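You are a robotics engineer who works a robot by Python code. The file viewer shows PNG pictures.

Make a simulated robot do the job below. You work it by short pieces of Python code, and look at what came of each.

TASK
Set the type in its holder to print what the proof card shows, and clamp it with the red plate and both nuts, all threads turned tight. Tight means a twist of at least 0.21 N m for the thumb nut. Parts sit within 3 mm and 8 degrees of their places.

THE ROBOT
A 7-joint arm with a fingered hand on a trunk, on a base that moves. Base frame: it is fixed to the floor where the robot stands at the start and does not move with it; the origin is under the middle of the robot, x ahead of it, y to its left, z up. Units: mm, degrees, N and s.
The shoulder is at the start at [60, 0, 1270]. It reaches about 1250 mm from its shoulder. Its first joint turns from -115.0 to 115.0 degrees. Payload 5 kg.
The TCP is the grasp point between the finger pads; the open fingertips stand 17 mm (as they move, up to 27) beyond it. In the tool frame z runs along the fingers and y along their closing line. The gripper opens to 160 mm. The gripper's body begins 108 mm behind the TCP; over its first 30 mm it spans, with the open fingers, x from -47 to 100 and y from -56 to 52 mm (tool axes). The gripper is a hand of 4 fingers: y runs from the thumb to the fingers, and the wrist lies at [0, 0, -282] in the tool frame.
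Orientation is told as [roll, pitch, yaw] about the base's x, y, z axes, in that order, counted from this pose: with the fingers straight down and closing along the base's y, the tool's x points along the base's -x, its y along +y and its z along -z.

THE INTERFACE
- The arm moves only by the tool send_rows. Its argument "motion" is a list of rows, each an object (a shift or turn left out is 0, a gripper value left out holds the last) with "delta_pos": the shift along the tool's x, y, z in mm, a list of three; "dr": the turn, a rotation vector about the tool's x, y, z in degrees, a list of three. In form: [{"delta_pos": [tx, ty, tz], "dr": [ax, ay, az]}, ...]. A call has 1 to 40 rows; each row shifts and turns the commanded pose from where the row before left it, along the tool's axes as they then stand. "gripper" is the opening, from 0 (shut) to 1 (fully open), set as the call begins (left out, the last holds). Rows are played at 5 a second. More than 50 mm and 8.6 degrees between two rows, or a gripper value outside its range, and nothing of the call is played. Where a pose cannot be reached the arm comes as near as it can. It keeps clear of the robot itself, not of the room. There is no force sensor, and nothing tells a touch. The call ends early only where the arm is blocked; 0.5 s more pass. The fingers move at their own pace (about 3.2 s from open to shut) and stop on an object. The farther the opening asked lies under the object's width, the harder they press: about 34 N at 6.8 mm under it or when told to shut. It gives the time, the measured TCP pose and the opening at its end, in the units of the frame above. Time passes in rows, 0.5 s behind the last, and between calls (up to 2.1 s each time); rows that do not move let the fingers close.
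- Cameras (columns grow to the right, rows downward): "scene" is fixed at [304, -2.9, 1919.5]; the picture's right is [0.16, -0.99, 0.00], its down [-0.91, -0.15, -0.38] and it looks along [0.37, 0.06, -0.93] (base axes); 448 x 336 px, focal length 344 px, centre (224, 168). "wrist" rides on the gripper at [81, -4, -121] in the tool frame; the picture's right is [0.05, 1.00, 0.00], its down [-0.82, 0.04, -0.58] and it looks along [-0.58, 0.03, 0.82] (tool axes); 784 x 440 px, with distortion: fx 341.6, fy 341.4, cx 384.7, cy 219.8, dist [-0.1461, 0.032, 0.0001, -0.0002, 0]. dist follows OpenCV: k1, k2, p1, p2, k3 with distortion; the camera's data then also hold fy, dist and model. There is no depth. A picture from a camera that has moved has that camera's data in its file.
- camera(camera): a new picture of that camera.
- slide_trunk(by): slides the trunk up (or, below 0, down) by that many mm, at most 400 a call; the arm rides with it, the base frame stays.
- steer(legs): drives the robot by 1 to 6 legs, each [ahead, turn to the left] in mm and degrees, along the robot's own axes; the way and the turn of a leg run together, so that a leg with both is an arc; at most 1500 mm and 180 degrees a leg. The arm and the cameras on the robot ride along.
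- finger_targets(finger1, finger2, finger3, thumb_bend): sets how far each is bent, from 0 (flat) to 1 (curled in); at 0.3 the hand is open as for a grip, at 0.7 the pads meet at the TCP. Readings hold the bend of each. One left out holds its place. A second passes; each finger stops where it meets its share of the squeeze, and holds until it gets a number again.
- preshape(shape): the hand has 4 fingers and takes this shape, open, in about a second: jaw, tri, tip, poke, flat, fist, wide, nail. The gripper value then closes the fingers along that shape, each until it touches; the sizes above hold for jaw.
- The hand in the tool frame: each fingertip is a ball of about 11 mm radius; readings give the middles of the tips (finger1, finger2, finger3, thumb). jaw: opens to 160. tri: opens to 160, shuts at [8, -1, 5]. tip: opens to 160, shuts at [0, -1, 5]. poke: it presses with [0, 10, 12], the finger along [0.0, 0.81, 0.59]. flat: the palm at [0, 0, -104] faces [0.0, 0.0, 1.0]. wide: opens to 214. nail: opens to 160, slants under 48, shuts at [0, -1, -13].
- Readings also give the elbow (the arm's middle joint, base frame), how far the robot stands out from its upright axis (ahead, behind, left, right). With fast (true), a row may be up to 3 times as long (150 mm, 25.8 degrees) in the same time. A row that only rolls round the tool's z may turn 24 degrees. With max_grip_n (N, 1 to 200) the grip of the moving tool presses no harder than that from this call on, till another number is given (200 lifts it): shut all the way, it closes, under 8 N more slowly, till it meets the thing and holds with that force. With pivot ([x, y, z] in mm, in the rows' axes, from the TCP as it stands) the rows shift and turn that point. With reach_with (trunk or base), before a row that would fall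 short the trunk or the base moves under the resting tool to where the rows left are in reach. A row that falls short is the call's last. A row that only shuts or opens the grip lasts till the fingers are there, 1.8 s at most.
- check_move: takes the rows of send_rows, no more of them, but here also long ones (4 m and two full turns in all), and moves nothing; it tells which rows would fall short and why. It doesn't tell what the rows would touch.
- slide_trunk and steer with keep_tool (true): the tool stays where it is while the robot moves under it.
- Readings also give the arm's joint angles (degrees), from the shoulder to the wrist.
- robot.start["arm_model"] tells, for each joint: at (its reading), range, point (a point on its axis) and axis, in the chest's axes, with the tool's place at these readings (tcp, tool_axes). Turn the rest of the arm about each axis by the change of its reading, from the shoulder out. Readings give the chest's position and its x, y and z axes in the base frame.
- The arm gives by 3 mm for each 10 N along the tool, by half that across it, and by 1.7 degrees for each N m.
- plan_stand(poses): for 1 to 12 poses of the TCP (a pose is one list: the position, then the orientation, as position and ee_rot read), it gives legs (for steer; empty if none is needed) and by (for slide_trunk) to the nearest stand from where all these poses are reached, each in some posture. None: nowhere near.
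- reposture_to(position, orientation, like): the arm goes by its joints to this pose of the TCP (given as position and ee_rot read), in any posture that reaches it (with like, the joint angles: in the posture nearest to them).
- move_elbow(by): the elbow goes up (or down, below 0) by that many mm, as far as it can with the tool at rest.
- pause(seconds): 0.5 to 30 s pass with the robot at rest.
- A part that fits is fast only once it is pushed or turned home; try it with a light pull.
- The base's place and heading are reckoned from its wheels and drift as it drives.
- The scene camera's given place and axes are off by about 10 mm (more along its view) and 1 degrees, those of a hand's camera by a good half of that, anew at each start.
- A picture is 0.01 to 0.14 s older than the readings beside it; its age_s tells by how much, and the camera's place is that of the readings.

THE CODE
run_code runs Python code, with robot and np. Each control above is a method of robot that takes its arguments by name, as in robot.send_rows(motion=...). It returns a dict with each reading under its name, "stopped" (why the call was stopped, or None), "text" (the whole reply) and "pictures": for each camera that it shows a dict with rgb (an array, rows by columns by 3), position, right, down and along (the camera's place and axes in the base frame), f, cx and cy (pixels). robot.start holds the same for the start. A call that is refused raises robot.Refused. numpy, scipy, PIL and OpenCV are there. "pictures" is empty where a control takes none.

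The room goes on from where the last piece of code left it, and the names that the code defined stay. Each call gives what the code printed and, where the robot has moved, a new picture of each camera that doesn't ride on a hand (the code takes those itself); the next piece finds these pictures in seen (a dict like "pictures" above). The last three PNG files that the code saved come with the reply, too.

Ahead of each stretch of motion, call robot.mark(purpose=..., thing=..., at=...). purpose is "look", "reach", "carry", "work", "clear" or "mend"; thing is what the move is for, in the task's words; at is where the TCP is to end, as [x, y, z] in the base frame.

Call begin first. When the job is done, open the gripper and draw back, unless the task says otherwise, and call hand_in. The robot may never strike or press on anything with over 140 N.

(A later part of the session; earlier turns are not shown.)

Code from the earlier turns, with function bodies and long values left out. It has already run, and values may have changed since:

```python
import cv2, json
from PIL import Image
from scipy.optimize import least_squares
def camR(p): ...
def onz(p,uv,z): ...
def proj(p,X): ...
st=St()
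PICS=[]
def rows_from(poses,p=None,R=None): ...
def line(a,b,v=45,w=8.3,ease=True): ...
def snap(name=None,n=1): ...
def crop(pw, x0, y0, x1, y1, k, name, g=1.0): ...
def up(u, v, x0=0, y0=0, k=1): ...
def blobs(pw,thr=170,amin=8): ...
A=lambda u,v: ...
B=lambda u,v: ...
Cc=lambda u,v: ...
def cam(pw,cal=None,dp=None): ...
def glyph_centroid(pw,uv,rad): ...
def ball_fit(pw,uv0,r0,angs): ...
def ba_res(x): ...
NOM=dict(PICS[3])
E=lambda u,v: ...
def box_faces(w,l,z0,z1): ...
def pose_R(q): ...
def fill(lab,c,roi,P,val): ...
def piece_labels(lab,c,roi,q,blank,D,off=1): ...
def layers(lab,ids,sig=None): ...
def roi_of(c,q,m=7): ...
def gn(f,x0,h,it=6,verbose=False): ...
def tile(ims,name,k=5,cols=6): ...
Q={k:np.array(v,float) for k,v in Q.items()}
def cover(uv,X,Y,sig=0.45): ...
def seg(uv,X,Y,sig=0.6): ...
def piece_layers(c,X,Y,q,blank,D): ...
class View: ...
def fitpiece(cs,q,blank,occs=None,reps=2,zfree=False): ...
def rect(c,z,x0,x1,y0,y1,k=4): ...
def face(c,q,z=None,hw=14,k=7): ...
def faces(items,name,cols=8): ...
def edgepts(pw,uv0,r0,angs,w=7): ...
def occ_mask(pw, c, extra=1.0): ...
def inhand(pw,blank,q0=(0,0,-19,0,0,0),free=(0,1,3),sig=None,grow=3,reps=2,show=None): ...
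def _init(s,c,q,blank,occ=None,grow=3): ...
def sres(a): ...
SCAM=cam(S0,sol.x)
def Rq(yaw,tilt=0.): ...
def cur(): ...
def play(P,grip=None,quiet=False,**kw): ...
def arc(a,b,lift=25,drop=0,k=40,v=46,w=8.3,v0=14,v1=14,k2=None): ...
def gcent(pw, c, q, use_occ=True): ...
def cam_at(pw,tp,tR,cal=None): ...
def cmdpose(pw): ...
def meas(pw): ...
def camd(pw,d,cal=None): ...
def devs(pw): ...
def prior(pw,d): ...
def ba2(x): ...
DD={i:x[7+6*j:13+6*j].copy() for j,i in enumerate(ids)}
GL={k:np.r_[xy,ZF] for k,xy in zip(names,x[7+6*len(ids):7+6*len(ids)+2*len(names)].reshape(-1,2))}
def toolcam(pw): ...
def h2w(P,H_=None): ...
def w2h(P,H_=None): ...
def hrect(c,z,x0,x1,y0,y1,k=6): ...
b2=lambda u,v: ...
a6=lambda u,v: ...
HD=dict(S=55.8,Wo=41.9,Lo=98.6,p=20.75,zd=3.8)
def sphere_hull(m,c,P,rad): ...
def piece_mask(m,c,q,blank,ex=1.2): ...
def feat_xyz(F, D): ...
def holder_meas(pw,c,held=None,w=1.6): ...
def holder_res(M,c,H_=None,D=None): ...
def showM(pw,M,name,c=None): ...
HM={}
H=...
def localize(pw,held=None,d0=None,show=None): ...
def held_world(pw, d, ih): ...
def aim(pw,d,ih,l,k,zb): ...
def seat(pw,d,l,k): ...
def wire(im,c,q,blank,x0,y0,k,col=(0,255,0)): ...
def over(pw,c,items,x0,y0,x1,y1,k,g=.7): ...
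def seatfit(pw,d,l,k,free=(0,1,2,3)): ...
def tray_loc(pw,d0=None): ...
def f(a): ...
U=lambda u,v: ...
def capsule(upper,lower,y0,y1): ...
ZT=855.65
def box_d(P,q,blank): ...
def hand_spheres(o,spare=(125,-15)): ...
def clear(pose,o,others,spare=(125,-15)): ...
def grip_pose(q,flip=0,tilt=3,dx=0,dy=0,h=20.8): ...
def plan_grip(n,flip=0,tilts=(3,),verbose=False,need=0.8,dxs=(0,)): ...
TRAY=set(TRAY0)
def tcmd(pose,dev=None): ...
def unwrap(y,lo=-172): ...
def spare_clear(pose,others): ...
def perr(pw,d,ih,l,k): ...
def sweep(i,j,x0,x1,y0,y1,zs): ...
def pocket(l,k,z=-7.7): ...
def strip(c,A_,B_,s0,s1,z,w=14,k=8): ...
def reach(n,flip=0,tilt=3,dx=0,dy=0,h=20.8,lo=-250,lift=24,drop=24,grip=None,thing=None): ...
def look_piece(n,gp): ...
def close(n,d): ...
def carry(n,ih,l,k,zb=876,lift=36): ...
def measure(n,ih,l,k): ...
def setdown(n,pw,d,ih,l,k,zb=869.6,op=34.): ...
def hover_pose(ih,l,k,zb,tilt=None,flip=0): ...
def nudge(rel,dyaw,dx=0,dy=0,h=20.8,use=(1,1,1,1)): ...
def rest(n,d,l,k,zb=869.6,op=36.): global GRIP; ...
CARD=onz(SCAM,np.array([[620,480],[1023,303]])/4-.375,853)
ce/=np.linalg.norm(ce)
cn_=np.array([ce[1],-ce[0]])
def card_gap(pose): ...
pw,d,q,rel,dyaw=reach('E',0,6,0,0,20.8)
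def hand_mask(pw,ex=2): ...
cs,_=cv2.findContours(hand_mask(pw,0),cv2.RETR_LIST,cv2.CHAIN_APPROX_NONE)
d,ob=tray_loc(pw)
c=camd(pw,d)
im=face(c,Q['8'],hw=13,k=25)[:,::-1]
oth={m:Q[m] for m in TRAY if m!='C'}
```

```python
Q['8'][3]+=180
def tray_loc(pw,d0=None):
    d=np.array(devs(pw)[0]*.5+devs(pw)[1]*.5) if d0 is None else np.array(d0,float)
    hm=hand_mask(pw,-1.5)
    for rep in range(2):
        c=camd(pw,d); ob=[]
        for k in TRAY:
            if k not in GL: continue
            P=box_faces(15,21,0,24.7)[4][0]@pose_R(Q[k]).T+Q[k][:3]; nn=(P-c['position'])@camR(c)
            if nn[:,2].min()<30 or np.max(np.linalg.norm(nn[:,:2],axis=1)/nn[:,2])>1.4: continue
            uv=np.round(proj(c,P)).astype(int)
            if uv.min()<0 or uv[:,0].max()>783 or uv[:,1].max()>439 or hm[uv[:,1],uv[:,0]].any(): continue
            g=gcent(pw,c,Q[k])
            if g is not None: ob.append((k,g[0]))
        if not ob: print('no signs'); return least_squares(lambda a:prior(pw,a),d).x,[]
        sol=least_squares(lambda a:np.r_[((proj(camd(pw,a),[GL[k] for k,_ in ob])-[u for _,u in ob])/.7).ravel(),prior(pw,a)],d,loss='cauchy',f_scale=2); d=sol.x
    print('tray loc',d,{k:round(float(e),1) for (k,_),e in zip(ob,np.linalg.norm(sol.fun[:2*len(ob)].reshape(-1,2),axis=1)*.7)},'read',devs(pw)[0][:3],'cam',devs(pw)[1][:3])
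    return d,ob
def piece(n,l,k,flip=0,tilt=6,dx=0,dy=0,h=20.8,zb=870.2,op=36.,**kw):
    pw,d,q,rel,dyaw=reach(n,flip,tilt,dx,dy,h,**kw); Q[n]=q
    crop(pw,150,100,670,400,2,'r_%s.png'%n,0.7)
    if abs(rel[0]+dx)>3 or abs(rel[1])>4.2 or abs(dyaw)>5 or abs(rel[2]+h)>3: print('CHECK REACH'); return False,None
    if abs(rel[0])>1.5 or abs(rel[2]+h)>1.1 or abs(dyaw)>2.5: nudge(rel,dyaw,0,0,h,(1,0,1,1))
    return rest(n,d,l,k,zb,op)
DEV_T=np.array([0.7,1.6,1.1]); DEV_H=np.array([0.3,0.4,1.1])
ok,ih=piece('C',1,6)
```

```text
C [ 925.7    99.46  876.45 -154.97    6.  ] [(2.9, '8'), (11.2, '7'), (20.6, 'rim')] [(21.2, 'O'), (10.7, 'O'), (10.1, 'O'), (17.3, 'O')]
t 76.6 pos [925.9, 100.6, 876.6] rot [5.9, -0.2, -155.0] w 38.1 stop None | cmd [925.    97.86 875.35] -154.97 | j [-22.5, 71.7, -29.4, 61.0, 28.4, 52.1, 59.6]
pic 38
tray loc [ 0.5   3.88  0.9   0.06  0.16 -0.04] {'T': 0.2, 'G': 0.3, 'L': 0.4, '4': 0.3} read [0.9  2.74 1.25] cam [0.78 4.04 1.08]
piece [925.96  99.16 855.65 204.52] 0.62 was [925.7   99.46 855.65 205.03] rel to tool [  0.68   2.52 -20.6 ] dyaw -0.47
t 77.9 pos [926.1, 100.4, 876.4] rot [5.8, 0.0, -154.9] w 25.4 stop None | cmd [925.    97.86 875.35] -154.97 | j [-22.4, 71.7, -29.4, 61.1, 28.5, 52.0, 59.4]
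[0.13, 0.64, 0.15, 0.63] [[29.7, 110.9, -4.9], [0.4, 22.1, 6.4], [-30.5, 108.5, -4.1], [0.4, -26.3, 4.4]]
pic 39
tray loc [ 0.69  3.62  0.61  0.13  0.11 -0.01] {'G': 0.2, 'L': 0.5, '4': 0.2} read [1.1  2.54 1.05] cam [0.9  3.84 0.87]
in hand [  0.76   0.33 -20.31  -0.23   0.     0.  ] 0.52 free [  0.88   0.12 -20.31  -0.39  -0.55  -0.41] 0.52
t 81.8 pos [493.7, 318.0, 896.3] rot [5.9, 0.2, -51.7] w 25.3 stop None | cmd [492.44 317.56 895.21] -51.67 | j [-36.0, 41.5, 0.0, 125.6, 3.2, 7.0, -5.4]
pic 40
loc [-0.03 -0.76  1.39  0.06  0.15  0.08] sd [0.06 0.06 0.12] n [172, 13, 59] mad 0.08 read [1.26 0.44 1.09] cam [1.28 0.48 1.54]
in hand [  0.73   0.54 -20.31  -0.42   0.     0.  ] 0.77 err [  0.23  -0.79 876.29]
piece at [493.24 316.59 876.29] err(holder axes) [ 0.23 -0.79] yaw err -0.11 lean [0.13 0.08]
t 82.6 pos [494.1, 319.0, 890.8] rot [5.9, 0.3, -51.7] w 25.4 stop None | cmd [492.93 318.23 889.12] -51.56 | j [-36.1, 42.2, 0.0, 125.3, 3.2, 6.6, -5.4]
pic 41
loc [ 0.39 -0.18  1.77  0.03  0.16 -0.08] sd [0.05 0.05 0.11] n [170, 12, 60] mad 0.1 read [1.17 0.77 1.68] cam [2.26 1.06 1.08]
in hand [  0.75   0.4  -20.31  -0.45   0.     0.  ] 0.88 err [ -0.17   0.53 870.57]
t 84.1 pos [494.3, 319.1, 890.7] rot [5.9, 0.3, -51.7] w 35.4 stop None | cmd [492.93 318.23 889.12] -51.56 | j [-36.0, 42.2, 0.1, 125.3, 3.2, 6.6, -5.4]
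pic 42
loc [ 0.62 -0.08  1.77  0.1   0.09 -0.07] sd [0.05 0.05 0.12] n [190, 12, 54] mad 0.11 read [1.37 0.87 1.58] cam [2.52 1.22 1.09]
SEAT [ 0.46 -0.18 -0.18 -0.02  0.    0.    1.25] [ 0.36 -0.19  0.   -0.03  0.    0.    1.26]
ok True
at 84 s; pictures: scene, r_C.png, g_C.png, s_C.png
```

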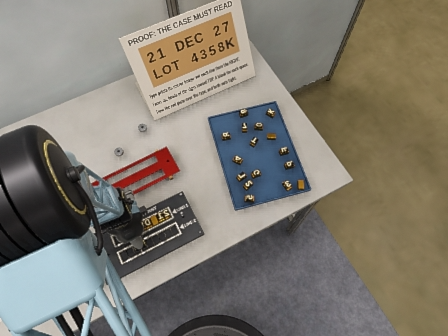

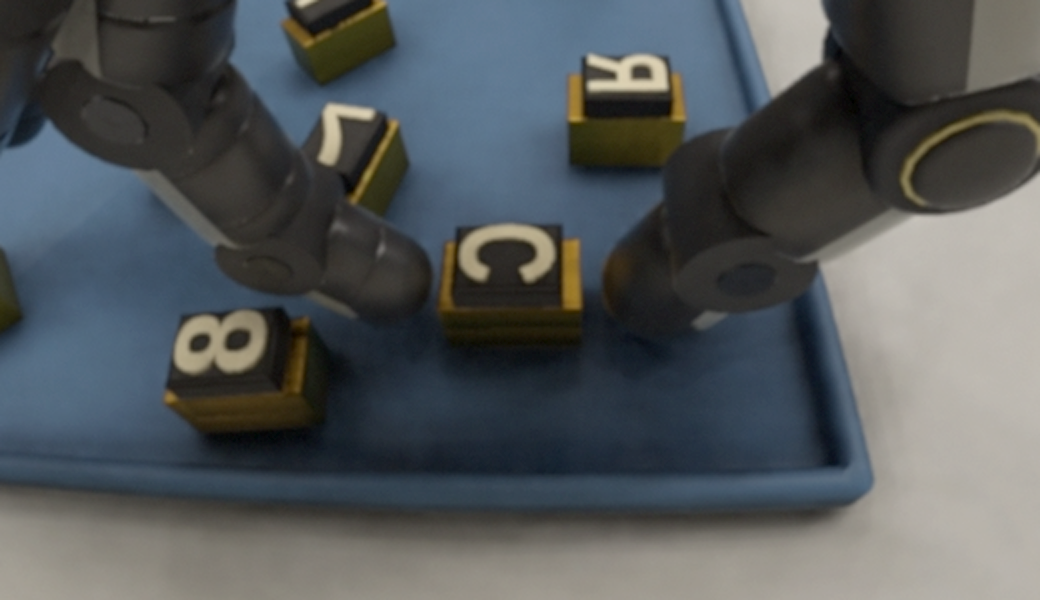

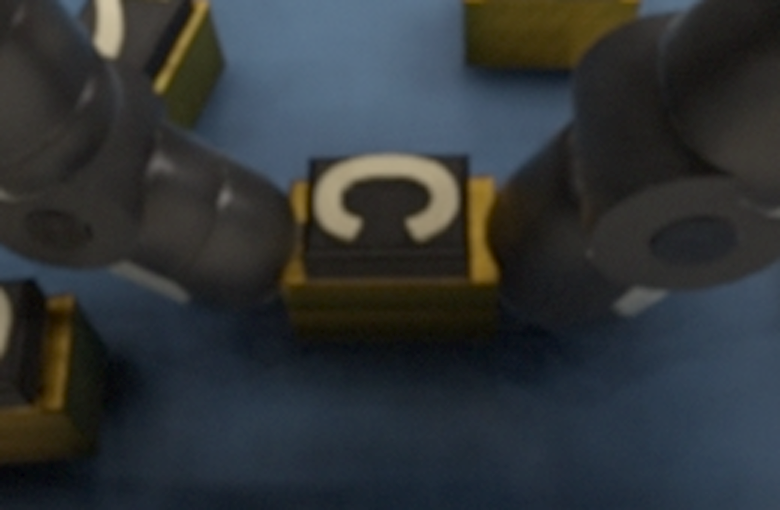

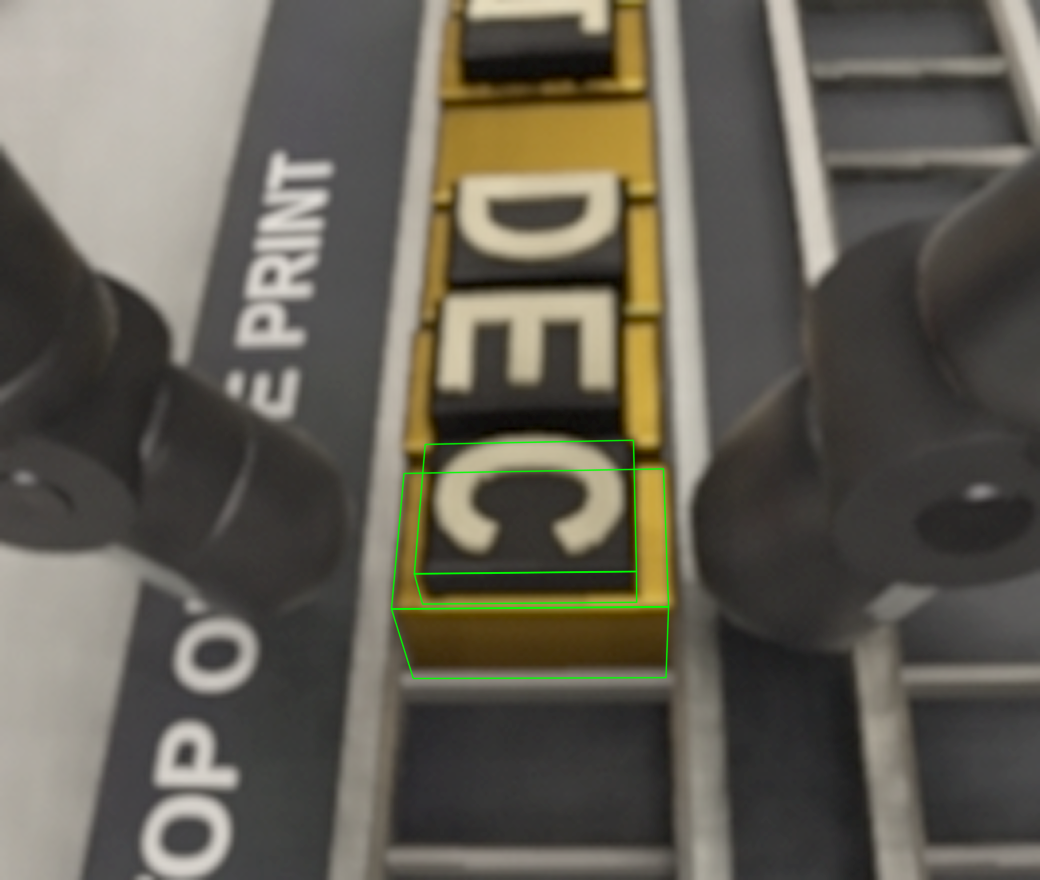

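```python
def dev_model():
    ii=[i for i in DD if i not in(0,2,21,22,8,9,15)]
    X=np.array([np.r_[PICS[i]['cmd'][:4]] for i in ii]); Y=np.array([DD[i][:3] for i in ii])
    def k(A_,B_):
        dp=((A_[:,None,:2]-B_[None,:,:2])**2).sum(2); dy=(A_[:,None,3]-B_[None,:,3])**2
        return 1.0+0.6*np.exp(-dp/2/250**2)+0.8*np.exp(-dp/2/300**2-dy/2/90**2)
    al=np.linalg.solve(k(X,X)+0.35*np.eye(len(X)),Y)
    return (lambda p_:(k(np.array([p_[:4]]),X)@al)[0]),(k(X,X)@al-Y).std(0)
DM,e=dev_model(); print(e)
def tcmd(pose,dev=None):
    p_=np.array(pose,float); p_[:3]-=DM(p_) if dev is None else dev[:3]; return p_
def hover_pose(ih,l,k,zb,tilt=None):
    T=pocket(l,k); yaw=T[3]-ih[3]; R=pose_R([0,0,0,yaw])
    return tcmd(np.r_[np.r_[T[:2],zb]-R@ih[:3]+pose_R(H)@[-.15,0,0],yaw,st.tilt if tilt is None else tilt])
print(DM(grip_pose(Q['b3'])),DM(pocket(1,7)))
oth={m:Q[m] for m in TRAY if m!='b3'}
print([(t,clear(grip_pose(Q['b3'],0,t),36,oth)[:2],spare_clear(grip_pose(Q['b3'],0,t),oth)) for t in(3,6)])
ok,ih=piece('b3',1,7)
```

```text
[0.51 0.5  0.44]
[ 0.46  0.94 -0.07] [0.3  0.19 1.31]
[(3, [(9.2, 'T'), (15.7, 'O')], [(16.6, '7'), (4.6, '7'), (2.5, '7'), (11.3, '7')]), (6, [(10.5, 'T'), (15.8, 'O')], [(20.4, '7'), (8.5, '7'), (7.2, '7'), (16.3, '7')])]
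b3 [892.28 -52.73 876.45   4.8    6.  ] [(10.8, 'T'), (15.8, 'O'), (19.9, 'rim')] [(20.4, '7'), (8.5, '7'), (7.2, '7'), (16.3, '7')]
t 87.9 pos [891.8, -52.5, 876.8] rot [6.0, 0.2, 4.6] w 34.7 stop None | cmd [891.82 -53.67 876.52] 4.8 | j [17.9, 67.8, 23.4, 67.3, -20.9, 50.3, -89.1]
pic 43
tray loc [ 0.62  0.87  0.23 -0.14  0.23 -0.11] {'F': 0.2, 'T': 0.2, 'K': 0.0} read [-0.02  1.17  0.28] cam [ 1.06  1.32 -1.03]
piece [892.52 -53.   855.65   4.94] 0.79 was [892.28 -52.73 855.65   4.8 ] rel to tool [  0.06  -0.2  -21.1 ] dyaw 0.25
t 89.2 pos [891.6, -52.0, 876.5] rot [6.0, 0.2, 4.6] w 25.6 stop None | cmd [891.82 -53.67 876.52] 4.8 | j [17.9, 67.8, 23.4, 67.4, -20.9, 50.2, -89.0]
[0.14, 0.65, 0.15, 0.63] [[30.7, 111.0, -3.5], [0.4, 22.0, 5.5], [-30.5, 107.2, -0.5], [-0.5, -26.1, 4.3]]
pic 44
tray loc [ 0.47  1.27 -0.15 -0.13  0.2  -0.13] {'F': 0.3, 'T': 0.4, 'K': 0.3} read [-0.22  1.67 -0.02] cam [ 0.94  1.81 -1.28]
in hand [  0.42  -0.84 -20.72  -0.71   0.     0.  ] 0.69 free [  0.89  -0.55 -20.72  -0.06   1.17  -1.31] 0.66
t 93.3 pos [481.7, 336.0, 896.6] rot [5.7, 0.1, -51.1] w 25.7 stop None | cmd [480.93 334.36 895.4 ] -51.19 | j [-38.7, 41.5, -0.3, 125.3, 2.3, 7.3, -2.7]
pic 45
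loc [-0.22  0.79  0.89 -0.1   0.03  0.19] sd [0.07 0.07 0.14] n [164, 47, 49] mad 0.24 read [0.77 1.64 1.2 ] cam [1.45 2.23 0.46]
in hand [  0.17  -0.74 -20.72  -0.38   0.     0.  ] 1.18 err [ -1.17   0.04 875.58]
piece at [480.24 334.51 875.58] err(holder axes) [-1.17  0.04] yaw err 0.52 lean [-0.06  0.08]
t 94.1 pos [482.8, 334.3, 892.6] rot [6.0, 0.1, -51.6] w 23.7 stop None | cmd [481.62 333.42 890.03] -51.71 | j [-38.7, 42.0, -0.4, 125.2, 2.4, 6.9, -2.5]
pic 46
loc [-0.16  0.57  2.44 -0.08 -0.01  0.23] sd [0.07 0.06 0.14] n [163, 46, 50] mad 0.25 read [1.18 0.88 2.57] cam [1.62 2.08 2.62]
in hand [  0.09   0.31 -20.72  -0.14   0.     0.  ] 0.95 err [  0.11   0.97 871.75]
t 95.6 pos [482.5, 334.2, 890.6] rot [6.0, -0.1, -51.5] w 37.1 stop None | cmd [481.62 333.42 890.03] -51.71 | j [-38.6, 42.1, -0.4, 125.2, 2.4, 6.8, -2.5]
pic 47
loc [ 0.3   0.21  1.23 -0.15  0.07  0.28] sd [0.06 0.06 0.13] n [190, 47, 45] mad 0.23 read [0.88 0.78 0.57] cam [2.97 1.97 0.8 ]
SEAT [ 0.78  0.53 -3.61  0.72  0.    0.    1.28] [-1.03  0.38  0.    0.73  0.    0.    1.36]
ok True
at 96 s; pictures: scene, r_b3.png, g_b3.png, s_b3.png
```

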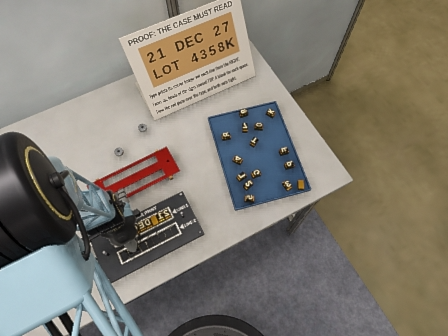

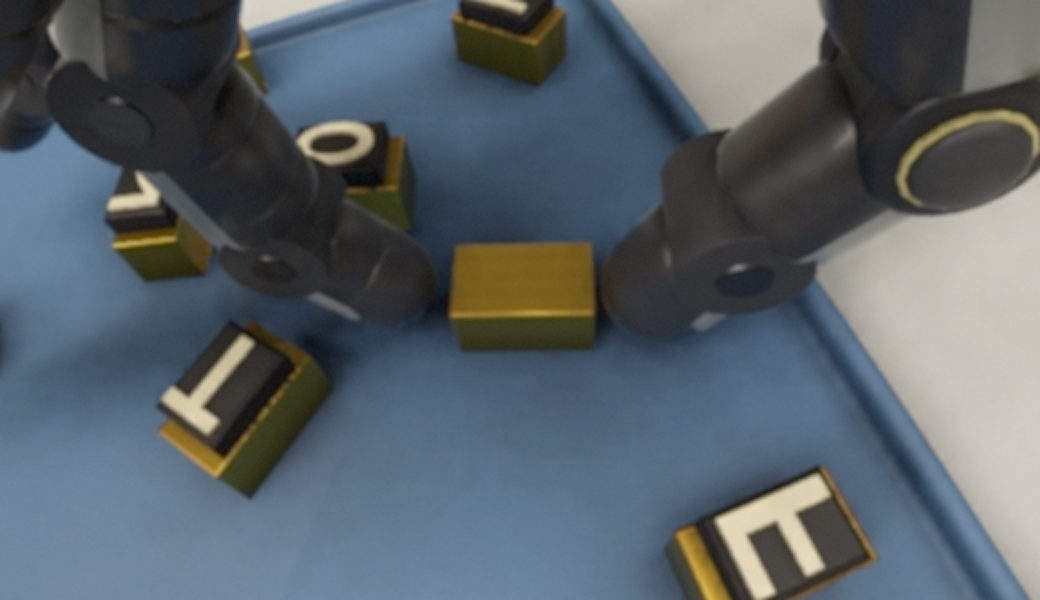

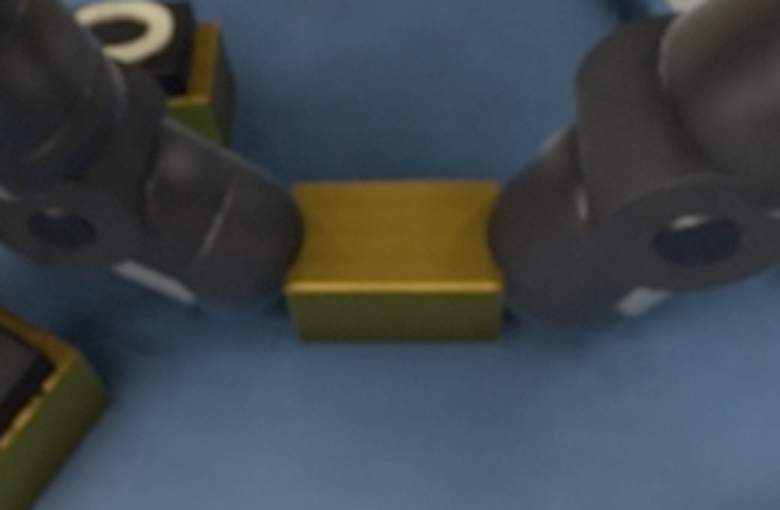

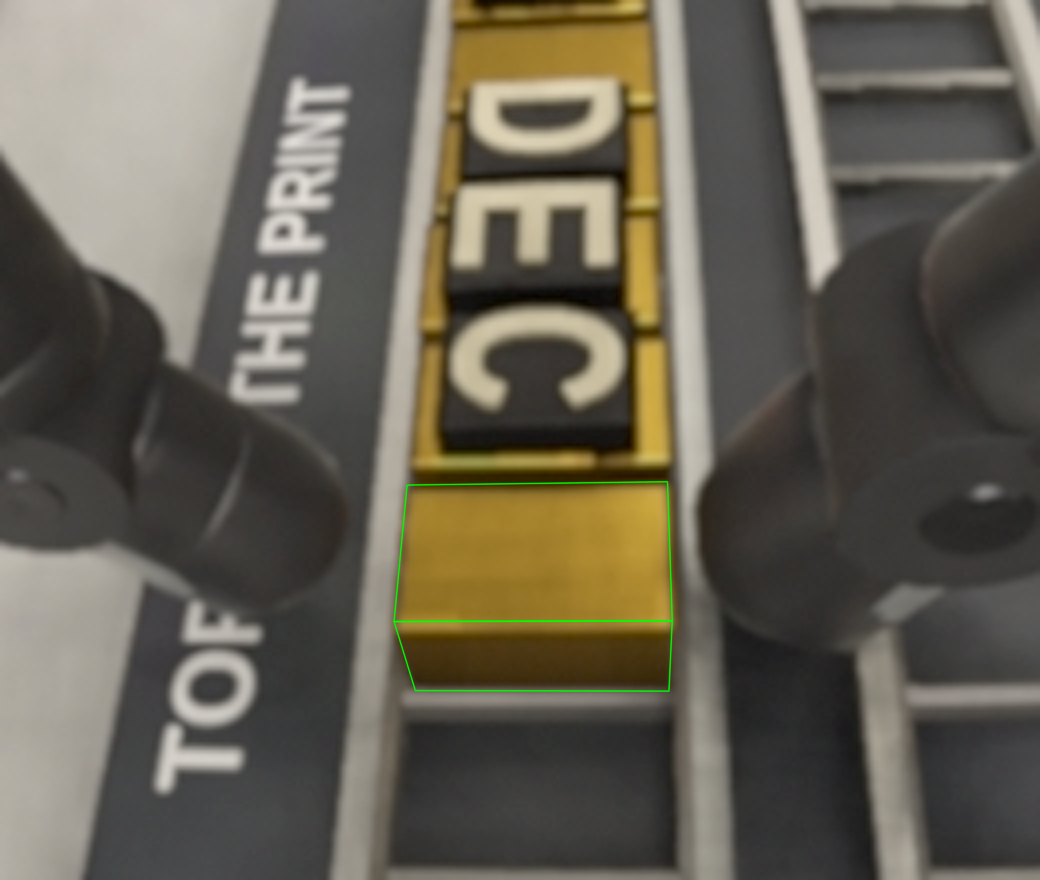

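```python
from scipy.sparse import lil_matrix
def refit_holder(ii):
    global H
    hk=list(HD); x0=np.r_[H,[HD[k] for k in hk],np.concatenate([DD[i] for i in ii])]
    def f(a):
        D=dict(zip(hk,a[4:9])); out=[]
        for j,i in enumerate(ii):
            dd=a[9+6*j:15+6*j]; out+=[holder_res(HM[i],camd(PICS[i],dd),a[:4],D)/.5,prior(PICS[i],dd)*(5 if i in(0,2,6) else 1)*0+(prior(PICS[i],dd) if i not in(0,2,6) else np.r_[(dd-DD[i])/[.3,.3,.3,.05,.05,.05],np.zeros(9)])]
        return np.concatenate(out)
    Sp=lil_matrix((len(f(x0)),len(x0))); o=0
    for j,i in enumerate(ii):
        n=len(HM[i])+15; Sp[o:o+n,:9]=1; Sp[o:o+n,9+6*j:15+6*j]=1; o+=n
    so=least_squares(f,x0,jac_sparsity=Sp,loss='soft_l1',x_scale='jac',max_nfev=25); print(so.x[:9],'was',x0[:9],np.median(np.abs(so.fun))*.5)
    H=so.x[:4]; HD.update(zip(hk,so.x[4:9]))
    for j,i in enumerate(ii): DD[i]=so.x[9+6*j:15+6*j]
refit_holder([0,2,6,7,9,12,17,19,25,27,30,32,35,37,40,42,45,47])
for i,(l,k) in ((9,(1,1)),(19,(1,2)),(27,(1,3)),(32,(1,4)),(37,(1,5)),(42,(1,6)),(47,(1,7))): print(k,seatfit(PICS[i],DD[i],l,k,(0,1,3))[1][[0,1,3]])
oth={m:Q[m] for m in TRAY if m!='2b'}
def rel_to(n): return {m:((Q[m][:3]-Q[n][:3])@pose_R(Q[n]))[:2].round() for m in TRAY if m!=n and np.linalg.norm(Q[m][:2]-Q[n][:2])<80}
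print(rel_to('2b'))
for tilt in(0,3):
    print('tilt',tilt)
    for dx in(0,-3,-6,-9): print(dx,[clear(grip_pose(Q['2b'],0,tilt,dx,dy,21.3),34,oth)[0] for dy in(0,4,8,12)])
print([(h,t,clear(grip_pose(Q['2b'],0,t,0,0,h),29,oth)[0]) for h in(26,28,30) for t in(0,3)])
```

```text
[484.62 284.73 871.5  -51.99  56.07  41.23  98.12  20.94   4.15] was [484.09 284.31 872.11 -51.9   55.82  41.15  97.98  20.73   3.36] 0.0771588268318101
1 [-0.61 -0.1   0.37]
2 [-0.1   0.61 -0.09]
3 [-0.91 -0.19  0.24]
4 [-0.8  -0.22  0.01]
5 [-0.05  0.55  0.32]
6 [-0.1  -0.22 -0.  ]
7 [-0.72  0.27  0.55]
{'5': array([-36.,  29.]), 'G': array([ 12., -46.]), 'L': array([37., -4.])}
tilt 0
0 [(-6.4, 'G'), (-5.1, 'G'), (-3.4, 'G'), (-1.1, 'G')]
-3 [(-3.7, 'G'), (-2.4, 'G'), (-1.0, 'G'), (0.9, 'G')]
-6 [(-0.9, 'G'), (0.4, 'G'), (1.6, 'G'), (3.2, 'G')]
-9 [(0.5, '5'), (0.1, '5'), (0.2, '5'), (1.1, '5')]
tilt 3
0 [(-6.9, 'G'), (-5.7, 'G'), (-4.4, 'G'), (-2.3, 'G')]
-3 [(-4.3, 'G'), (-3.0, 'G'), (-1.7, 'G'), (-0.1, 'G')]
-6 [(-1.5, 'G'), (-0.3, 'G'), (1.0, 'G'), (2.3, 'G')]
-9 [(1.0, '5'), (0.2, '5'), (0.2, '5'), (1.2, '5')]
[(26, 0, (-4.4, 'G')), (26, 3, (-4.8, 'G')), (28, 0, (-3.7, 'G')), (28, 3, (-4.3, 'G')), (30, 0, (-3.0, 'G')), (30, 3, (-3.5, 'G'))]
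at 96 s; pictures: none, as the robot has not moved
```

```python
XOFF=0.15
def pocket(l,k,z=-7.1): return np.r_[h2w([(5-k)*HD['p']+XOFF,HD['S']/2*(1 if l==1 else -1),z])[0],H[3]]
DM,e=dev_model()
for tilt in(0,3):
    for dx in(-1,-2,-3):
        print(tilt,dx,[(th,clear(grip_pose(Q['2b'],th,tilt,dx,0.8,21.2),35,oth)[0]) for th in(-5,-7,-9,-11)])
print(spare_clear(grip_pose(Q['2b'],-8,1,-2,.8,21.2),oth))
c=camd(PICS[24],DD[24]); print(DD[24],Q['G'],Q['2b'])
```

```text
0 -1 [(-5, (-2.6, 'G')), (-7, (-1.4, 'G')), (-9, (-0.3, 'G')), (-11, (0.9, 'G'))]
0 -2 [(-5, (-1.7, 'G')), (-7, (-0.5, 'G')), (-9, (0.7, 'G')), (-11, (1.9, 'G'))]
0 -3 [(-5, (-0.7, 'G')), (-7, (0.5, 'G')), (-9, (1.7, 'G')), (-11, (2.9, 'G'))]
3 -1 [(-5, (-3.1, 'G')), (-7, (-1.9, 'G')), (-9, (-0.6, 'G')), (-11, (0.6, 'G'))]
3 -2 [(-5, (-2.1, 'G')), (-7, (-0.9, 'G')), (-9, (0.3, 'G')), (-11, (1.6, 'G'))]
3 -3 [(-5, (-1.2, 'G')), (-7, (0.0, 'G')), (-9, (1.3, 'G')), (-11, (2.5, 'G'))]
[(76.5, '5'), (66.1, '5'), (62.5, '5'), (50.3, '5')]
[ 0.17  1.1   0.22 -0.13 -0.08 -0.16] [743.27 -20.2  855.65 391.88] [699.9   -0.04 855.65  51.08]
at 96 s; pictures: none, as the robot has not moved
```

```python
pw,d,q,rel,dyaw=reach('2b',-9,2,-2,0.8,21.0)
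crop(pw,150,100,670,400,3,'c.png',0.7)
```

```text
2b [697.88  -0.78 876.65  42.08   2.  ] [(0.5, 'G'), (12.3, '5'), (19.5, 'rim')] [(77.4, '5'), (67.1, '5'), (63.5, '5'), (51.6, '5')]
t 99.1 pos [699.6, 1.4, 876.4] rot [2.0, -0.1, 42.0] w 37.1 stop None | cmd [696.56  -1.18 876.55] 42.08 | j [20.9, 53.8, 26.5, 105.0, -39.3, 31.9, -101.3]
pic 48
tray loc [ 1.68  1.41 -0.4   0.11 -0.1  -0.17] {'5': 0.5, 'F': 0.3, 'L': 0.5, '4': 0.3} read [ 3.04  2.58 -0.15] cam [ 2.75  0.95 -0.06]
piece [699.97   0.44 855.65  50.62] 0.77 was [699.9   -0.04 855.65  51.08] rel to tool [  1.42  -1.   -20.5 ] dyaw 8.71
at 99 s; pictures: scene, c.png
```

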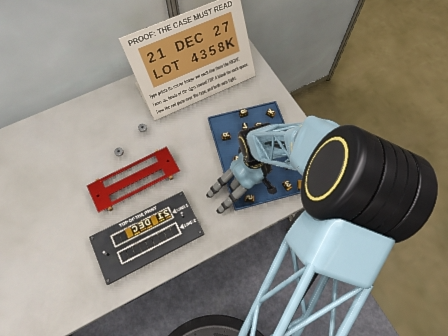

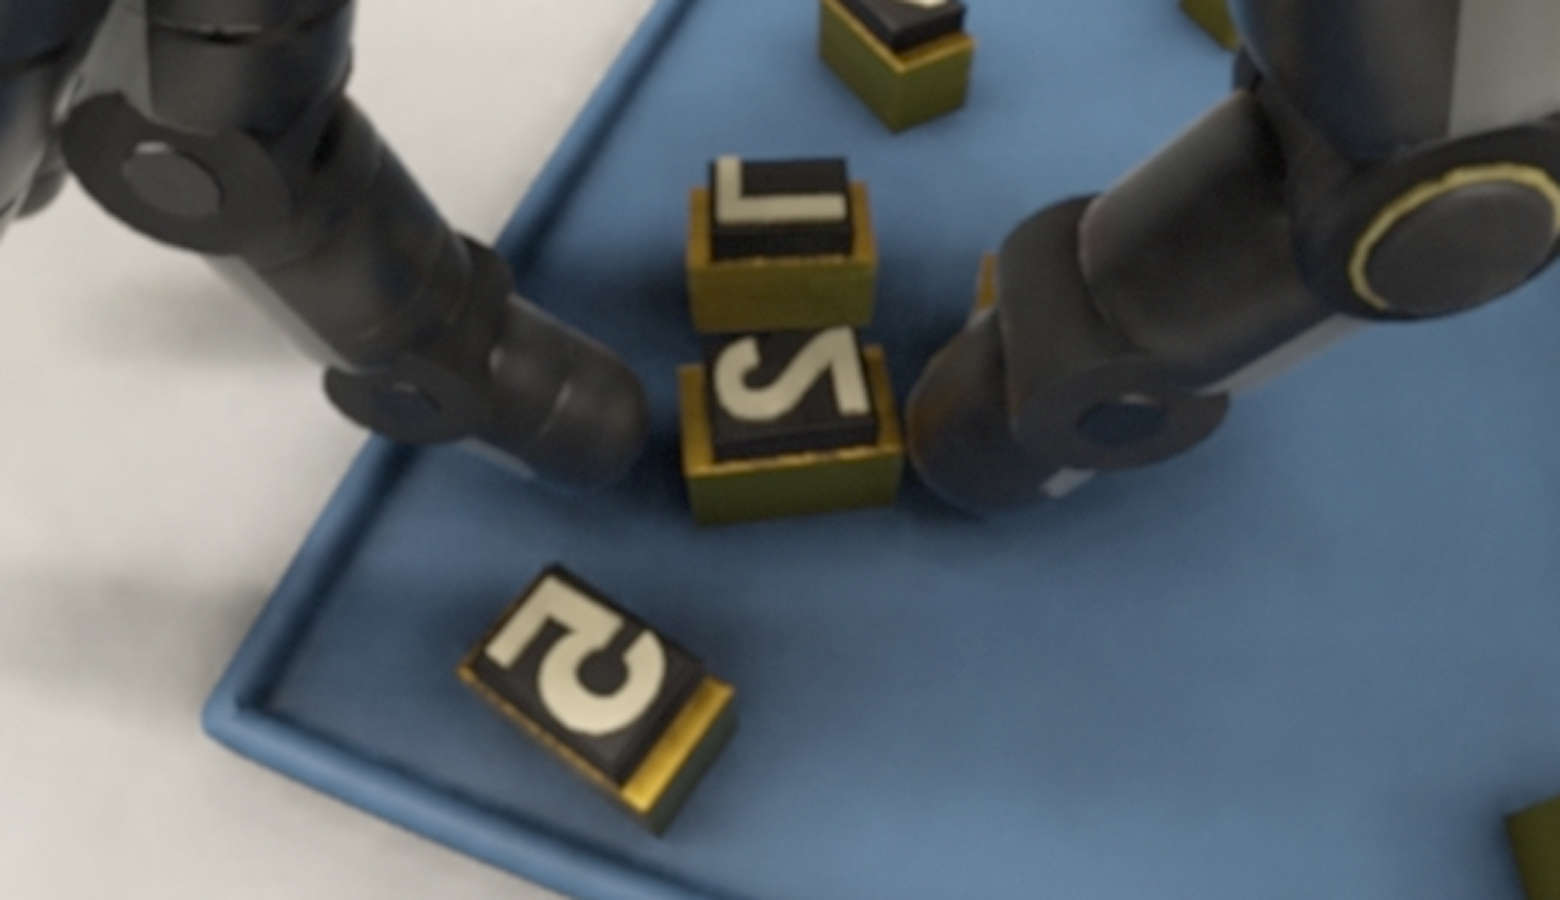

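```python
def close(n,d,q0=(0,0,0)):
    r=play([cur()],grip=0.08,max_grip_n=10); print(r['bend'],r['fingertips'])
    pw=snap(n=1); d,ob=tray_loc(pw,d); DD[len(PICS)-1]=d; zb=ZT-camd(pw,d)['Tp'][2]
    ih,e=inhand(pw,n[0]=='b',q0=(q0[0],q0[1],zb,q0[2],0,0),reps=3); ih6,e6=inhand(pw,n[0]=='b',q0=ih,free=(0,1,3,4,5),sig=[5,5,1,5,5,5])
    print('in hand',ih,round(e,2),'free',ih6,round(e6,2))
    return pw,ih,ih6
Q['2b']=q
GRIP,ih,ih6=close('2b',d,(1.4,0,7)); crop(GRIP,280,160,540,330,4,'b.png',0.7)
if max(abs(ih6[4:]))<4.5 and 23<st.last['grip_width']<29.5:
    pw,d,ih2,er=carry('2b',ih,1,8,zb=884); crop(pw,280,130,540,360,5,'c.png',0.7)
    print(inhand(pw,False,q0=ih2,grow=-1,free=(0,1,3,4,5),sig=[5,5,1,5,5,5]))
```

```text
t 100.4 pos [699.5, 1.5, 876.3] rot [2.0, -0.2, 41.9] w 27.0 stop None | cmd [696.56  -1.18 876.55] 42.08 | j [20.9, 53.7, 26.4, 105.0, -39.3, 31.8, -101.1]
[0.14, 0.64, 0.15, 0.63] [[29.4, 109.8, -2.7], [0.3, 23.3, 5.5], [-29.6, 109.4, -2.8], [0.5, -26.4, 4.5]]
pic 49
tray loc [ 1.49  1.5  -0.41  0.06 -0.14 -0.23] {'5': 0.5, 'F': 0.4, 'L': 0.6, '4': 0.3} read [ 2.94  2.68 -0.25] cam [ 2.69  1.01 -0.07]
in hand [  1.81   0.49 -20.49   6.84   0.     0.  ] 0.78 free [  2.07   0.12 -20.49   6.28  -1.02  -0.57] 0.78
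over stud by 20.4
t 104.1 pos [466.4, 353.0, 902.8] rot [2.1, -0.1, -58.8] w 26.8 stop None | cmd [466.47 351.83 903.1 ] -58.83 | j [-42.0, 41.3, -1.1, 123.0, 1.0, 13.6, 9.0]
pic 50
loc [-0.09  0.56 -0.98 -0.1  -0.18  0.16] sd [0.09 0.07 0.18] n [181, 47, 48] mad 0.16 read [-0.07  1.17 -0.3 ] cam [ 1.18  1.52 -0.5 ]
in hand [  1.62   0.73 -20.49   6.77   0.     0.  ] 0.99 err [ -0.11  -0.18 881.64]
(array([  1.23,   0.96, -20.49,   7.09,   0.65,   0.94]), np.float64(0.9547773115186865))
at 104 s; pictures: scene, b.png, c.png
```

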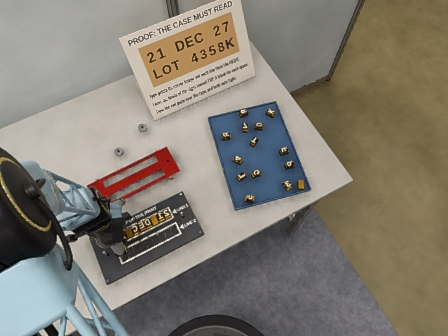

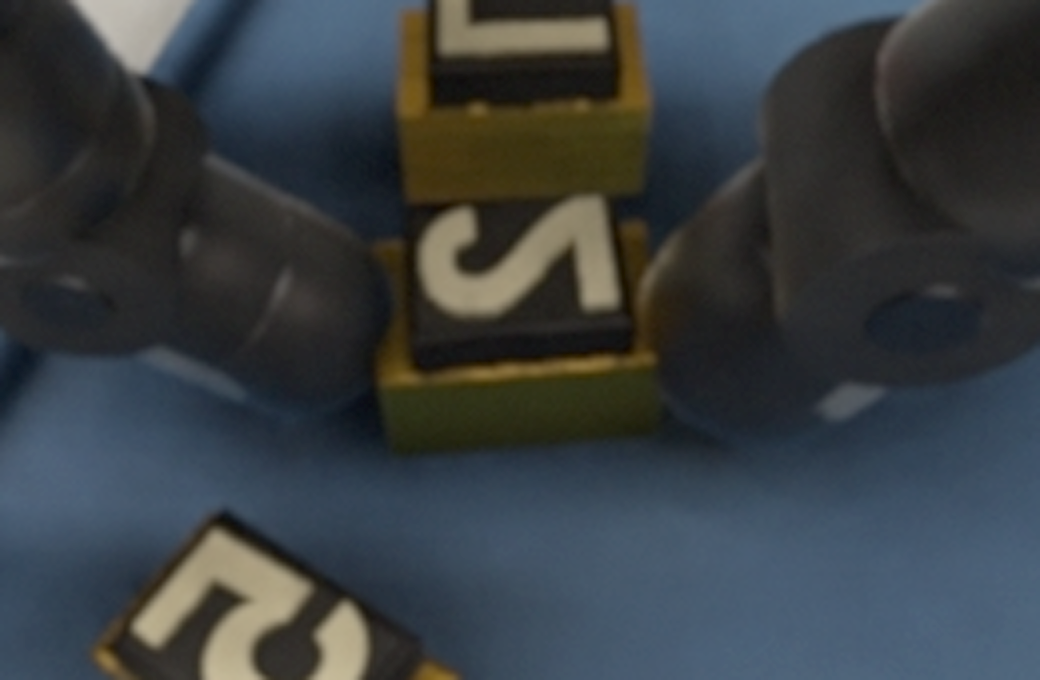

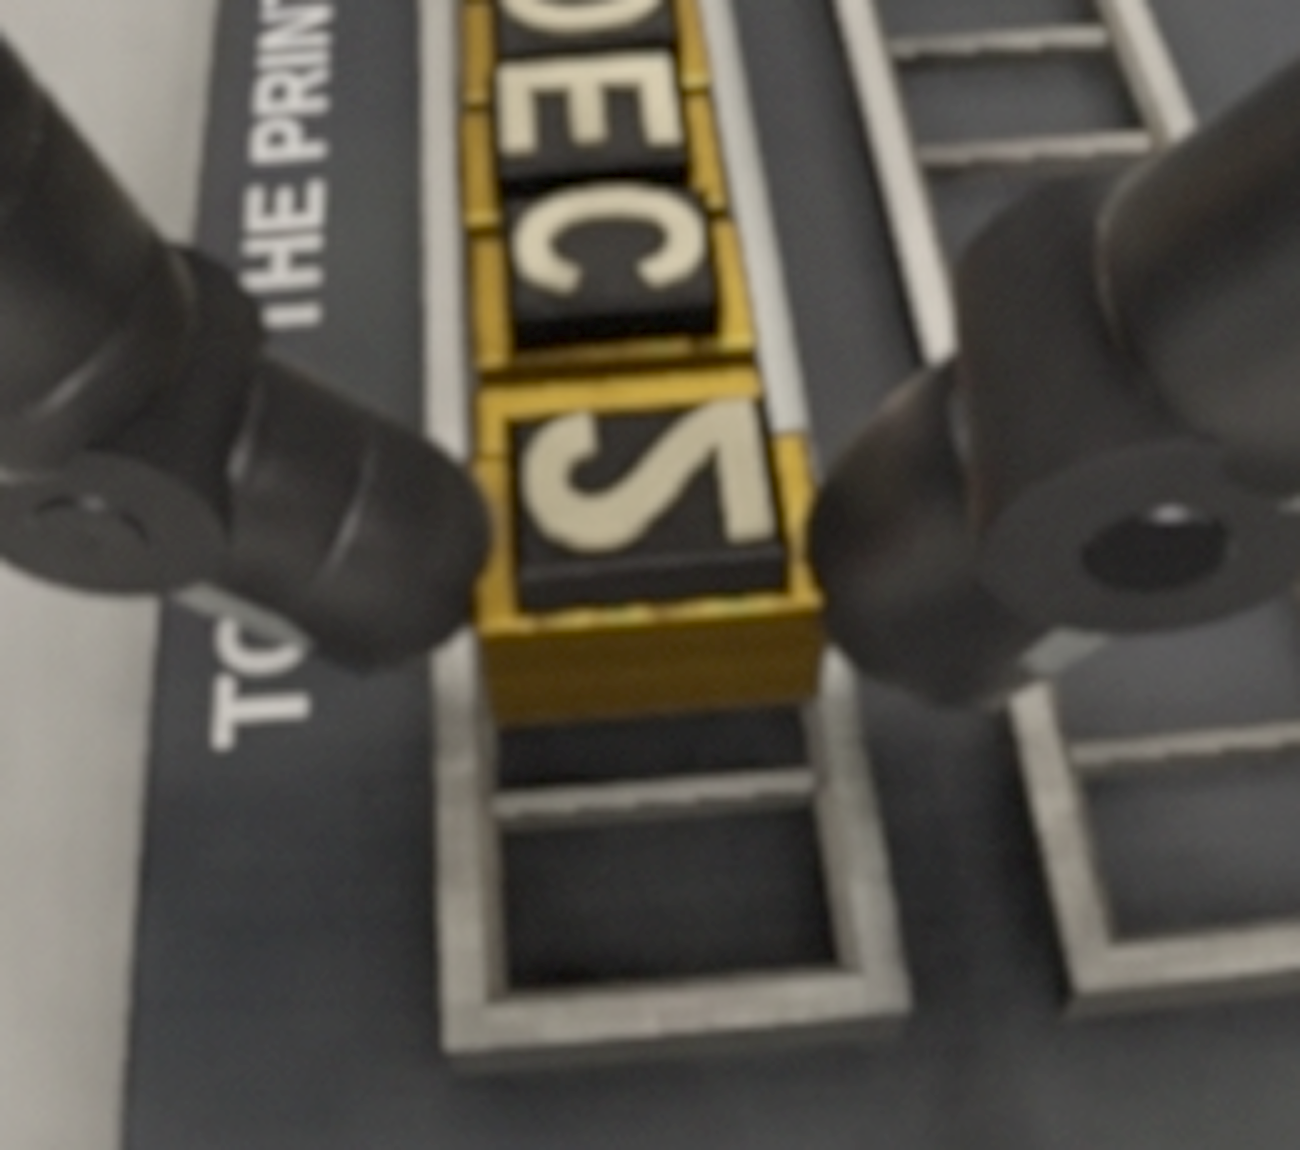

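```python
ok,pw,d,ih=setdown('2b',pw,d,ih2,1,8,870.3,36); print(ok)
Q['7']=np.array([910.5,44.3,ZT,100.9])
oth={m:Q[m] for m in TRAY if m!='7'}; print(rel_to('7'))
for tilt in(0,3,6):
    for dx in(0,-1.5):
        print(tilt,dx,[(th,clear(grip_pose(Q['7'],th,tilt,dx,0.5,21),36,oth)[0]) for th in(0,-3,-6)],spare_clear(grip_pose(Q['7'],-4,tilt,dx,.5,21),oth)[1:3])
for yw in(97,-263):
    gp=grip_pose(Q['7'],-4,5); gp[3]=yw; P=arc(cur(),gp,lift=24,drop=24,k=32,k2=40,v0=12,v1=8)
    print(len(P),robot.check_move(motion=rows_from([(a[:3],Rq(a[3],a[4])) for a in P]))['text'][:400])
```

```text
piece at [467.91 351.35 881.64] err(holder axes) [-0.11 -0.18] yaw err 0.09 lean [-0.19 -0.08]
t 105.3 pos [467.8, 352.8, 892.7] rot [2.1, -0.1, -58.8] w 26.8 stop None | cmd [466.68 351.85 891.77] -58.92 | j [-42.1, 42.6, -1.1, 122.5, 1.0, 12.9, 9.0]
pic 51
loc [ 0.66  2.09  0.17 -0.14 -0.13  0.24] sd [0.07 0.07 0.18] n [185, 50, 45] mad 0.12 read [1.12 0.95 0.93] cam [2.45 2.72 0.46]
in hand [  1.61   0.75 -20.49   6.8    0.     0.  ] 0.96 err [ -0.74   1.53 871.46]
NOT RELEASED
False
{'O': array([-50.,  -3.]), 'T': array([-31.,  57.]), '8': array([  2., -59.]), 'R': array([66., 34.])}
0 0 [(0, (-0.1, '8')), (-3, (0.5, '8')), (-6, (1.3, '8'))] [(-5.5, '4'), (-3.7, '4')]
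0 -1.5 [(0, (0.3, '8')), (-3, (1.0, '8')), (-6, (1.6, '4'))] [(-6.3, '4'), (-4.5, '4')]
3 0 [(0, (-1.7, '8')), (-3, (-1.1, '8')), (-6, (-0.4, '8'))] [(-0.1, '4'), (1.2, '4')]
3 -1.5 [(0, (-1.3, '8')), (-3, (-0.6, '8')), (-6, (0.2, '8'))] [(-0.5, '4'), (0.8, '4')]
6 0 [(0, (-3.4, '8')), (-3, (-2.8, '8')), (-6, (-2.1, '8'))] [(5.7, '4'), (6.8, '4')]
6 -1.5 [(0, (-3.0, '8')), (-3, (-2.4, '8')), (-6, (-1.6, '8'))] [(5.5, '4'), (6.5, '4')]
22 every row is in reach
fingertips at the last pose, as now bent (base frame): [[821.0, 4.0, 882.0], [888.0, 43.0, 874.0], [813.0, 64.0, 882.0], [937.0, 48.0, 872.0]]
28 every row is in reach
fingertips at the last pose, as now bent (base frame): [[821.0, 4.0, 882.0], [888.0, 43.0, 874.0], [813.0, 64.0, 882.0], [937.0, 49.0, 872.0]]
at 105 s; pictures: scene, c.png
```

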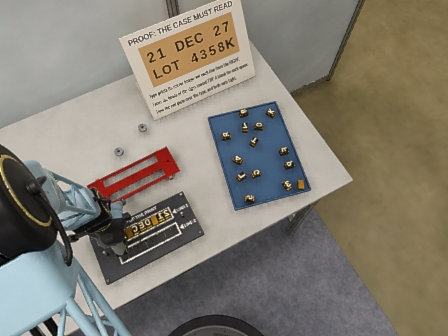

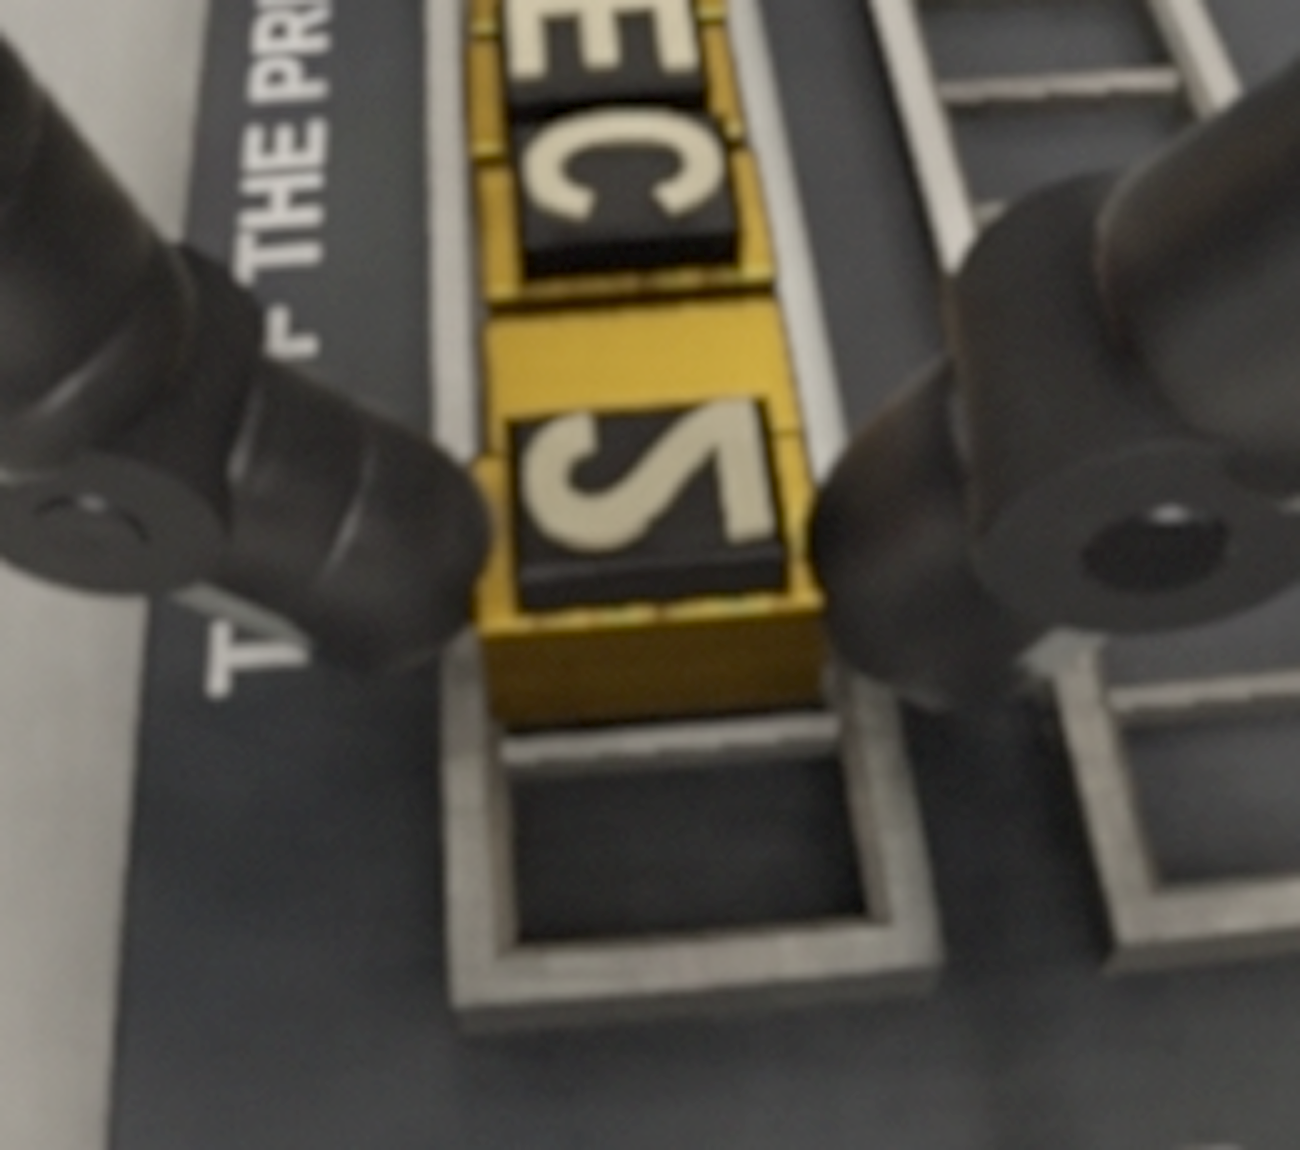

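```python
ok,pw,d,ih=setdown('2b',pw,d,ih,1,8,870.2,36); print(ok)
def spare_min(pose,others):
    out=[]
    for y_,z_,up_ in((125,-15,0),(117,-8,0),(109.5,-3.2,0),(105,-1,3),(95,4.7,20)):
        P=np.array([[30,y_,z_],[-30,y_,z_]])@Rq(pose[3],pose[4]).T+pose[:3]+[0,0,up_]
        out.append(min((round(float(box_d(P,q,n[0]=='b').min()-10.6),1),n) for n,q in others.items()))
    return min(out)
def search(n,flip=0,ths=(-9,-6,-3,0,3,6,9),tilts=(2,3,4,5,6),dxs=(-1.5,0,1.5),dys=(-1.5,0,1.5),h=21,o=36,top=5):
    oth={m:Q[m] for m in TRAY if m!=n}; R_=[]
    for th in ths:
        for t in tilts:
            for dx in dxs:
                for dy in dys:
                    gp=grip_pose(Q[n],flip+th,t,dx,dy,h); c=clear(gp,o,oth)[0]; s_=spare_min(gp,oth)
                    R_.append((round(max(0,1.5-c[0])*3+max(0,1-s_[0])*2+abs(th)*.1+abs(dx)*.4+abs(dy)*.2+abs(t-5)*.1,2),th,t,dx,dy,c,s_))
    for r_ in sorted(R_)[:top]: print(n,r_)
search('7')
```

```text
piece at [468.87 352.91 871.46] err(holder axes) [-0.74  1.53] yaw err 0.11 lean [-0.19 -0.01]
t 105.9 pos [468.5, 351.4, 889.7] rot [2.1, -0.3, -59.2] w 26.8 stop None | cmd [465.93 350.32 890.51] -59.03 | j [-42.1, 42.7, -1.2, 122.7, 1.2, 12.6, 9.3]
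pic 52
loc [ 0.91  2.22 -0.51 -0.13 -0.22 -0.15] sd [0.06 0.07 0.17] n [186, 52, 46] mad 0.14 read [ 2.57  1.08 -0.81] cam [ 3.08  2.89 -0.93]
in hand [  1.6    0.72 -20.49   6.76   0.     0.  ] 1.04 err [  0.06   0.26 869.52]
t 107.4 pos [468.1, 351.2, 891.8] rot [2.1, -0.3, -59.2] w 35.5 stop None | cmd [465.93 350.32 890.51] -59.03 | j [-42.1, 42.6, -1.2, 122.7, 1.2, 12.6, 9.3]
pic 53
loc [ 0.87  2.    0.43 -0.12 -0.23 -0.14] sd [0.07 0.07 0.17] n [194, 50, 40] mad 0.13 read [2.17 0.88 1.29] cam [ 1.93  2.47 -0.14]
SEAT [ 0.96  0.07 -2.13 -0.14  0.    0.    1.05] [-0.25  0.18  0.   -0.21  0.    0.    1.2 ]
True
7 (1.5, -9, 2, 0, 1.5, (1.7, '8'), (5.4, '4'))
7 (2.0, -9, 3, -1.5, 1.5, (1.8, '8'), (4.8, '4'))
7 (2.1, -9, 2, -1.5, 1.5, (2.4, '8'), (4.1, '4'))
7 (2.3, -9, 3, 0, 1.5, (1.2, '8'), (6.0, '4'))
7 (2.7, -9, 2, -1.5, 0, (1.2, '8'), (4.6, '4'))
at 107 s; pictures: scene, s_2b.png
```

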